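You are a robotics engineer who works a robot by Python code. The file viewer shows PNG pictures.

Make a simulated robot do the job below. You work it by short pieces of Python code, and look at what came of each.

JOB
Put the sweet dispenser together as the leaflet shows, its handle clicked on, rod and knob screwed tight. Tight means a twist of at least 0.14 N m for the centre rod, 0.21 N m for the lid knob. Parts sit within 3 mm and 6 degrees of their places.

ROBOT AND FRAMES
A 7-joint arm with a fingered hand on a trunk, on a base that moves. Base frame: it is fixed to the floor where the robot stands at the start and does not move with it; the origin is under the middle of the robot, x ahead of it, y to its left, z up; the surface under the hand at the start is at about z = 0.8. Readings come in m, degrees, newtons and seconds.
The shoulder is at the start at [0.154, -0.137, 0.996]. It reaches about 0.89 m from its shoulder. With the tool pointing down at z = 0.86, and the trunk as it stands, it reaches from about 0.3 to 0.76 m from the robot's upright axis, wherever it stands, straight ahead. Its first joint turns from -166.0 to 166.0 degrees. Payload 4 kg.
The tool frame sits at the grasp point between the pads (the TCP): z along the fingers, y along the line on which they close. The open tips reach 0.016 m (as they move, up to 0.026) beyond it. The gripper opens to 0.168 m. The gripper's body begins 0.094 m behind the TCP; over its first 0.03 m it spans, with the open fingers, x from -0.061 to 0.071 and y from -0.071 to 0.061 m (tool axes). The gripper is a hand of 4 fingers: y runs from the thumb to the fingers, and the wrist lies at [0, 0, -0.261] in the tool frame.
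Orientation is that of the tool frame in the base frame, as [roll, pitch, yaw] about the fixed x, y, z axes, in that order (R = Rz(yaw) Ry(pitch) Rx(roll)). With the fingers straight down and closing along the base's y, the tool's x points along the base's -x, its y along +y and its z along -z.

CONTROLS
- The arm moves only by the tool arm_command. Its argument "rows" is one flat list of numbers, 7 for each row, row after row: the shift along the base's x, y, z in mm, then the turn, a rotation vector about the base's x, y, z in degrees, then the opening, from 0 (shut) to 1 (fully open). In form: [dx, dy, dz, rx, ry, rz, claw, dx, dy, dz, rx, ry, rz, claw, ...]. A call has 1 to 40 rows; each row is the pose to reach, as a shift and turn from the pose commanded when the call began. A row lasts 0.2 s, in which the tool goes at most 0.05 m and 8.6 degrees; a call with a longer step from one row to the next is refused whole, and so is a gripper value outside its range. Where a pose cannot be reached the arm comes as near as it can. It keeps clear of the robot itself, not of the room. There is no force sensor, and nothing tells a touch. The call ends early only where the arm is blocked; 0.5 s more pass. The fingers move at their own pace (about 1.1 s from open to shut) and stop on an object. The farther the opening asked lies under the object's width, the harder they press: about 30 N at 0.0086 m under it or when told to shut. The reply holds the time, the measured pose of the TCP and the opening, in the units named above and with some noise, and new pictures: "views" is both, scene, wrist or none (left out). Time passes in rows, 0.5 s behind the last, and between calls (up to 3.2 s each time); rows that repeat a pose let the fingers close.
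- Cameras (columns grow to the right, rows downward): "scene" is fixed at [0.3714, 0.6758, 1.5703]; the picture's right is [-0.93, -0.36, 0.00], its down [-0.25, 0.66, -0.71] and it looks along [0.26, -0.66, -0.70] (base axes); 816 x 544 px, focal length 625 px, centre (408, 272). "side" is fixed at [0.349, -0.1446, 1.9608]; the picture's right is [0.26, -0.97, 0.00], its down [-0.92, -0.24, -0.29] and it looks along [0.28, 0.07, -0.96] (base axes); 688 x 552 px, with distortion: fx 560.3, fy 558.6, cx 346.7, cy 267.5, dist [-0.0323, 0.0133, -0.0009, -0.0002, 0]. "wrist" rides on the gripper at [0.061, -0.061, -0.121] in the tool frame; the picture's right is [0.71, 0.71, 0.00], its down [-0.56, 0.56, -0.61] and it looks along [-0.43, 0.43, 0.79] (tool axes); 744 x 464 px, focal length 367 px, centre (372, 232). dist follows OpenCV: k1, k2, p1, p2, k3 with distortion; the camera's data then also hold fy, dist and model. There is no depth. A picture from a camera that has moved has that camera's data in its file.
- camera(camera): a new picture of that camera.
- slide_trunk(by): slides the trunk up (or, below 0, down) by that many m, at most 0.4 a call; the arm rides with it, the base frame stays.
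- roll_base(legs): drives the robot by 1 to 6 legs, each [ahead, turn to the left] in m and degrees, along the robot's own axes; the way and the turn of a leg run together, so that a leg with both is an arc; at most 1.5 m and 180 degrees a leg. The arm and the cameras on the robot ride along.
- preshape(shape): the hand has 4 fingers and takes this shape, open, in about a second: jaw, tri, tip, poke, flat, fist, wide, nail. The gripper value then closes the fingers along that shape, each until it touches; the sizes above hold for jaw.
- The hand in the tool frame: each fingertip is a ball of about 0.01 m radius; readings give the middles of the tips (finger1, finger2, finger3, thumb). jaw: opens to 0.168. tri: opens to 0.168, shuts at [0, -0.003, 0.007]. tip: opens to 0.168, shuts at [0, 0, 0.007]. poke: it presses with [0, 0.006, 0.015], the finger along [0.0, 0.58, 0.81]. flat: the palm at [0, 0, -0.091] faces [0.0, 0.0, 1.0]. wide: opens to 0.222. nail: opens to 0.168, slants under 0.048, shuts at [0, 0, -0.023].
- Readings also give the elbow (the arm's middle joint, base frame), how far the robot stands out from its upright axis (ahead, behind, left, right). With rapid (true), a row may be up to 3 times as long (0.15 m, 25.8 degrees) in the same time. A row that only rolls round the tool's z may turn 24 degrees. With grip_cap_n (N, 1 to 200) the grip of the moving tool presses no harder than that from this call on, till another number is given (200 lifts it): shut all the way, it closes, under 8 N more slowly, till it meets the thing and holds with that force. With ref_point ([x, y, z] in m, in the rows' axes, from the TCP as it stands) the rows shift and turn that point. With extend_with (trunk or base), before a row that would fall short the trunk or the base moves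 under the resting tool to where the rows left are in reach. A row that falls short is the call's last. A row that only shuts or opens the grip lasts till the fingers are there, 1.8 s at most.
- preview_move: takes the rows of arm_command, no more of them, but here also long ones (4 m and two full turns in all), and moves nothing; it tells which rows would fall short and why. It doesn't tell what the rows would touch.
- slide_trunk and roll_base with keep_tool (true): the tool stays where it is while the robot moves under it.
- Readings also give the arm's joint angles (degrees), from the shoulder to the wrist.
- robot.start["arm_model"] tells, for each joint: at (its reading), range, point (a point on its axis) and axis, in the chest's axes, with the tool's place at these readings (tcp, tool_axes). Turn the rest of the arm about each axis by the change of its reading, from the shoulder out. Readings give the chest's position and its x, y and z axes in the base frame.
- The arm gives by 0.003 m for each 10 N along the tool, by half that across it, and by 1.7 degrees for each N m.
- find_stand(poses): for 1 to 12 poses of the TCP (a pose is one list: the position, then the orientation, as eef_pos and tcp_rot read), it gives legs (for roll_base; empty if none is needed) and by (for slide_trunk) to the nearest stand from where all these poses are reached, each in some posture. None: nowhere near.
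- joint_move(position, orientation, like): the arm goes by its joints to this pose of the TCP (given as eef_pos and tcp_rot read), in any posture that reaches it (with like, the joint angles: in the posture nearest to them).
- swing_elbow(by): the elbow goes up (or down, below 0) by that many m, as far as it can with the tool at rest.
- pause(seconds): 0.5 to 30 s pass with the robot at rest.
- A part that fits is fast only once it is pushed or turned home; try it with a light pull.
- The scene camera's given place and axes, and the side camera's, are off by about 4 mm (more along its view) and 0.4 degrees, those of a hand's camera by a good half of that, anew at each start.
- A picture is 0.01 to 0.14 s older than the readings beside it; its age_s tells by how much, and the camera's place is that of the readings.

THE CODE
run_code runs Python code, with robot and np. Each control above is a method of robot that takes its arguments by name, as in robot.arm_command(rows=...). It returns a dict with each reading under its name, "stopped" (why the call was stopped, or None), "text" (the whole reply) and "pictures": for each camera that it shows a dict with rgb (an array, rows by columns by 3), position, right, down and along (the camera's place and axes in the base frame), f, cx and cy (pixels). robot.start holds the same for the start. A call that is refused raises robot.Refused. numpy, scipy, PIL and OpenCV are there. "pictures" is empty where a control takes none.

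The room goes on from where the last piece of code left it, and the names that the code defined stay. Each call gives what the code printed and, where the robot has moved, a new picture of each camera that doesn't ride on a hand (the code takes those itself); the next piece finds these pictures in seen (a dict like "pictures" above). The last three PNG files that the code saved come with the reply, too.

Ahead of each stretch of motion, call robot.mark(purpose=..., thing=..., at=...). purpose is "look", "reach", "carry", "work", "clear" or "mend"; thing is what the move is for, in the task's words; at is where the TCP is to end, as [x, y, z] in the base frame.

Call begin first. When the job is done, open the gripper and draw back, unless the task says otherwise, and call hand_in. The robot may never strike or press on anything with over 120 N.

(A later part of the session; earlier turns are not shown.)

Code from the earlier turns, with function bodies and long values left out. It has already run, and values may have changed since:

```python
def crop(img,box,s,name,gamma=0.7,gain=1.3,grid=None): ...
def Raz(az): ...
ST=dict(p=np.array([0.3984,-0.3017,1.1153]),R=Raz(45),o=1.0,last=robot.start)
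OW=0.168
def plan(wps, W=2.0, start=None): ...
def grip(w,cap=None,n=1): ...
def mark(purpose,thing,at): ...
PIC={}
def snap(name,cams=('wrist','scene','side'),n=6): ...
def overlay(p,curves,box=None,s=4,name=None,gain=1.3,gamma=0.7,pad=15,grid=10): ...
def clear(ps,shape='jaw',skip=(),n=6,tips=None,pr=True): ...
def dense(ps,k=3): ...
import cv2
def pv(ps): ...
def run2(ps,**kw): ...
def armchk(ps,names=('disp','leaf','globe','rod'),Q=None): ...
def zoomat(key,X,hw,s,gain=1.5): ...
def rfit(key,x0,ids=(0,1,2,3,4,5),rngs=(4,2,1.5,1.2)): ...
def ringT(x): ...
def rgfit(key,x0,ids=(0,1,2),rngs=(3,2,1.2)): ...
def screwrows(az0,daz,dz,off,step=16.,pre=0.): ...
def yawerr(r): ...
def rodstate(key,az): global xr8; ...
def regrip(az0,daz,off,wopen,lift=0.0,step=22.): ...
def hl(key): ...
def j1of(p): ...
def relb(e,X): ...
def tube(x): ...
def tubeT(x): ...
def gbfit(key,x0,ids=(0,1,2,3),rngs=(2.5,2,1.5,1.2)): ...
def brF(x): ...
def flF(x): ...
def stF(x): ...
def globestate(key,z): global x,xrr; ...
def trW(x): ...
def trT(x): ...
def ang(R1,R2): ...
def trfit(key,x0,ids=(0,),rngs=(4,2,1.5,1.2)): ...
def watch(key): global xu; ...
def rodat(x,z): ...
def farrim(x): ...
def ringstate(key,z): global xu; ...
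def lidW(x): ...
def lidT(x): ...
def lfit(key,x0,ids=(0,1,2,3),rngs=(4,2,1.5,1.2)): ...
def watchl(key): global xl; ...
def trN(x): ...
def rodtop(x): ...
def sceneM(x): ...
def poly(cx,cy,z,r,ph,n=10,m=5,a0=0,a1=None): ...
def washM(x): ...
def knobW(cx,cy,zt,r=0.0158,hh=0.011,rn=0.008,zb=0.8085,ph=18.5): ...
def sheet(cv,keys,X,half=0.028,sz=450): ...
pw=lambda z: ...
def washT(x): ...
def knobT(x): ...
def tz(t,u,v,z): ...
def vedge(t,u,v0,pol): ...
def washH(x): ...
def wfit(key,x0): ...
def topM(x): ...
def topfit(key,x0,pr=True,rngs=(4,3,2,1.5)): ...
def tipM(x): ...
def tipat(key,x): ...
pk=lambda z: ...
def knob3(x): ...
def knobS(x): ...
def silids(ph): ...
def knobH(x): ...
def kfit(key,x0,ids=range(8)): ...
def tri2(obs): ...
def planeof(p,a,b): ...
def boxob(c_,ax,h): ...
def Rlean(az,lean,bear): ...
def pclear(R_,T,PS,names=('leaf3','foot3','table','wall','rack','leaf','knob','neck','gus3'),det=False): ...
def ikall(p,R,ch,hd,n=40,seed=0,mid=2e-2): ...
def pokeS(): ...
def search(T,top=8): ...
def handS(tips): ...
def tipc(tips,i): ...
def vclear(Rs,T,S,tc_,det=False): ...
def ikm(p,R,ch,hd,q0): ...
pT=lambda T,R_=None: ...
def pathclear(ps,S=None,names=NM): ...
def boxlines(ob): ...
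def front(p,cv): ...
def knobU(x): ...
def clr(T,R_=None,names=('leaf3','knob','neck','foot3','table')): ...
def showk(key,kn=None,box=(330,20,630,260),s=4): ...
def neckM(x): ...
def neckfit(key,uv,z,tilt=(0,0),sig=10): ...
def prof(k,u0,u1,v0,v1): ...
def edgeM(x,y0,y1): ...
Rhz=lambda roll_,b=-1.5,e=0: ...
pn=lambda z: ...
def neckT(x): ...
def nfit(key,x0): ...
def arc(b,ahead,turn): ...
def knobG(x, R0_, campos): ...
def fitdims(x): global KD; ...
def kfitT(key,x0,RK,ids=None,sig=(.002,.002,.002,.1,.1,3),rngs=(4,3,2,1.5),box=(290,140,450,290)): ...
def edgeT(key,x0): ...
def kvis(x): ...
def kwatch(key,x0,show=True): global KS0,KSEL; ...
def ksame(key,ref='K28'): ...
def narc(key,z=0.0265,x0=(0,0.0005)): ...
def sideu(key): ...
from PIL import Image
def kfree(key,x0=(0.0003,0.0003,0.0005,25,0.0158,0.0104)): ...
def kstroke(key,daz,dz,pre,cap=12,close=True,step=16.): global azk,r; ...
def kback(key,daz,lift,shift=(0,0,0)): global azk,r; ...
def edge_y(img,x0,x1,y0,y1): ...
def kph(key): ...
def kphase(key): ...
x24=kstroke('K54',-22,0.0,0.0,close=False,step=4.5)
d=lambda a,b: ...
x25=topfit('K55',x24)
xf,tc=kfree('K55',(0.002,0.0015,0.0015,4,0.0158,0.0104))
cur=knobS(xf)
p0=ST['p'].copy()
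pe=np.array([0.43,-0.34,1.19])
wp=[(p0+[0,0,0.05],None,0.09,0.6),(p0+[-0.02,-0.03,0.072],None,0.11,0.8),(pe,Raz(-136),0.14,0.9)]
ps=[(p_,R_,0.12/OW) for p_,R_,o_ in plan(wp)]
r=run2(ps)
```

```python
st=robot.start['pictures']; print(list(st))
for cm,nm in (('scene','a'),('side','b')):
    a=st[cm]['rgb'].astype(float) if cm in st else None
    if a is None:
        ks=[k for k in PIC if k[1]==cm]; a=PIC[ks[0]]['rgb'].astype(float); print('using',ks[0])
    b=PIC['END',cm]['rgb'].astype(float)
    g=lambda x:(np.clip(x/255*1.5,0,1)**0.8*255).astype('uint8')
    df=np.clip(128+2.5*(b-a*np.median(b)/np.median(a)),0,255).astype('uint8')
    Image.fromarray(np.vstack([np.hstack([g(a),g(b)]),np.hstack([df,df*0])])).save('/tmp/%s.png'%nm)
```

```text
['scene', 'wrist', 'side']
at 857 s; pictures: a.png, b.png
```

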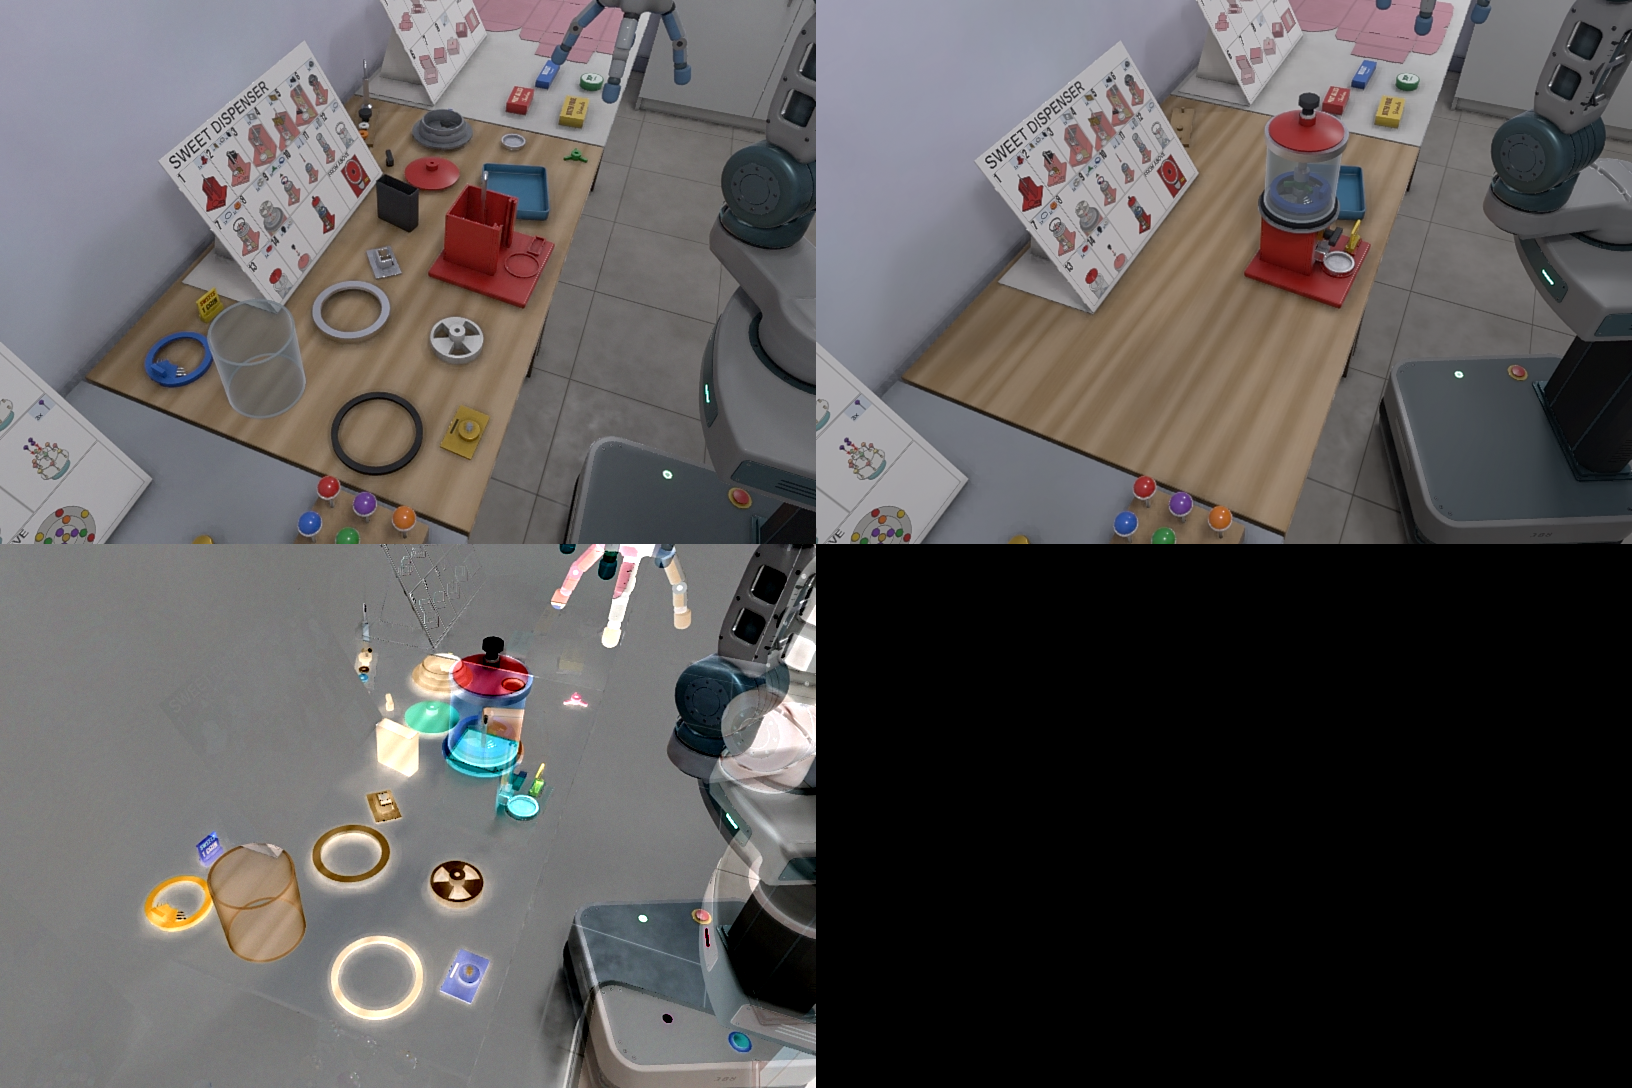

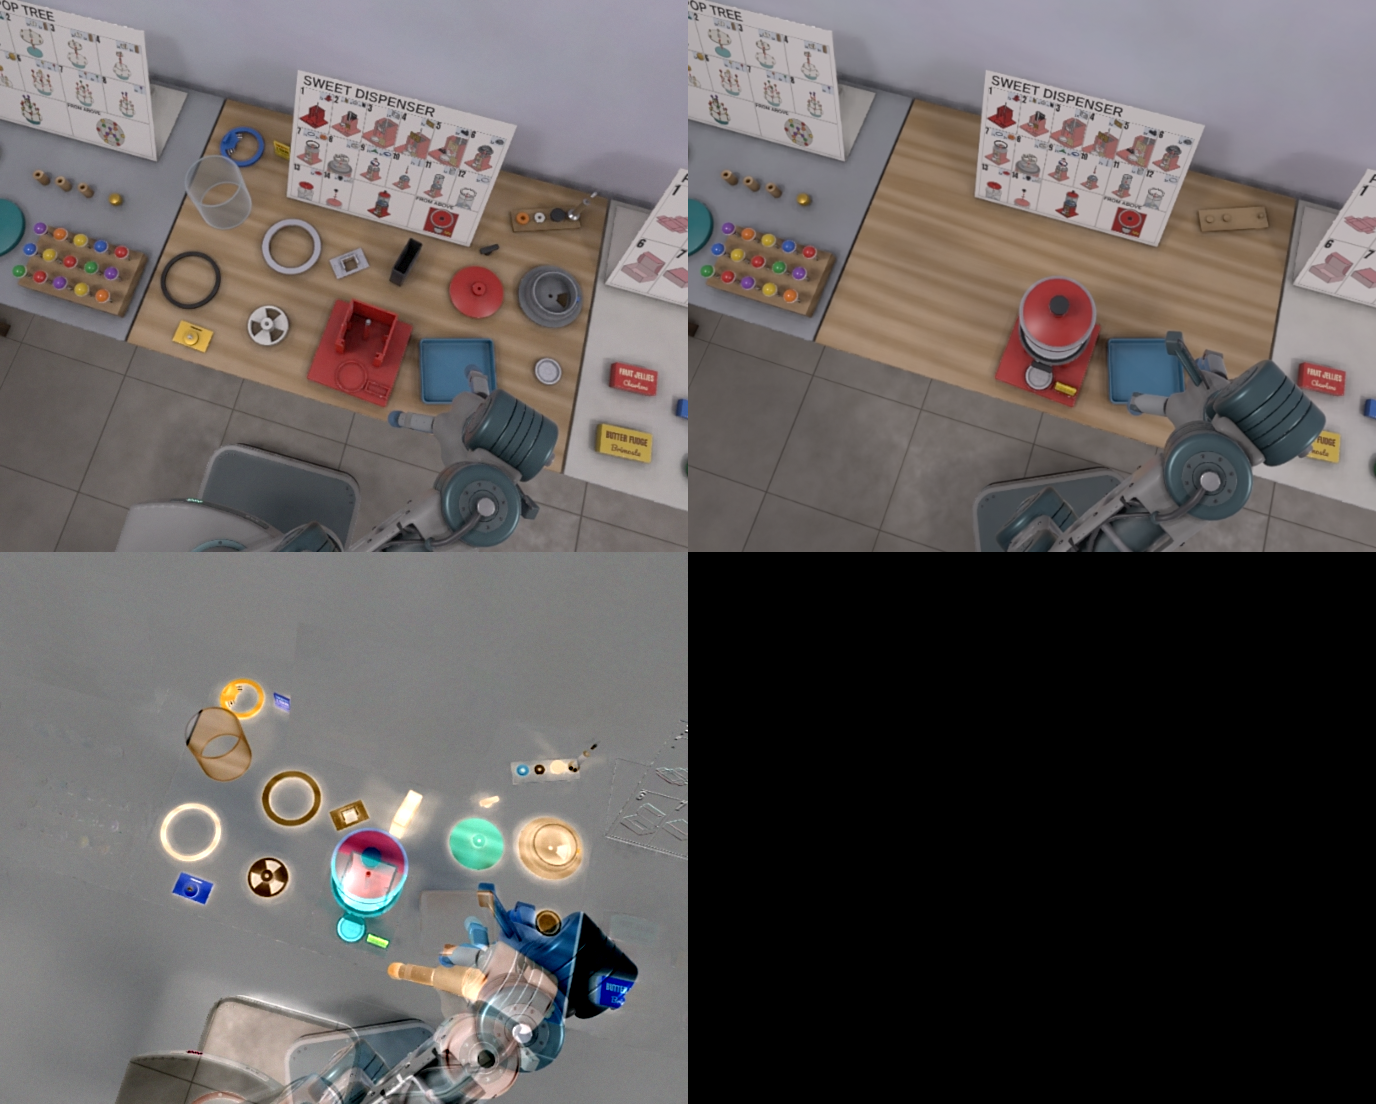

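```python
def shift(cm,box):
    x0,y0,x1,y1=box
    a=cv2.cvtColor(st[cm]['rgb'].astype('uint8'),cv2.COLOR_RGB2GRAY).astype(np.float32); b=cv2.cvtColor(np.clip(PIC['END',cm]['rgb'],0,255).astype('uint8'),cv2.COLOR_RGB2GRAY).astype(np.float32)
    w=np.array([[1,0,x0],[0,1,y0]],np.float32)
    cc,w=cv2.findTransformECC(a[y0:y1,x0:x1].copy(),b,w,cv2.MOTION_TRANSLATION,(3,100,1e-5),None,3)
    return round(cc,3),(w[:,2]-[x0,y0]).round(2)
print('neighbour leaflet side',shift('side',(620,245,684,292)),'scene',shift('scene',(400,5,470,80)))
print('own leaflet side',shift('side',(305,100,490,200)))
print('tray side',shift('side',(415,332,470,385)),'jellies',shift('scene',(502,84,538,110)))
print('mm per px side ~',round(1.1/560*1e3,2))
```

```text
neighbour leaflet side (0.997, array([-0.22,  0.44])) scene (0.994, array([0.34, 0.04]))
own leaflet side (0.999, array([-0.  ,  0.01]))
tray side (0.894, array([-0.42, -0.86])) jellies (0.95, array([ 0.42, -0.22]))
mm per px side ~ 1.96
at 857 s; pictures: none, as the robot has not moved
```

Request:
hand_in()

```text
Handed in.
```

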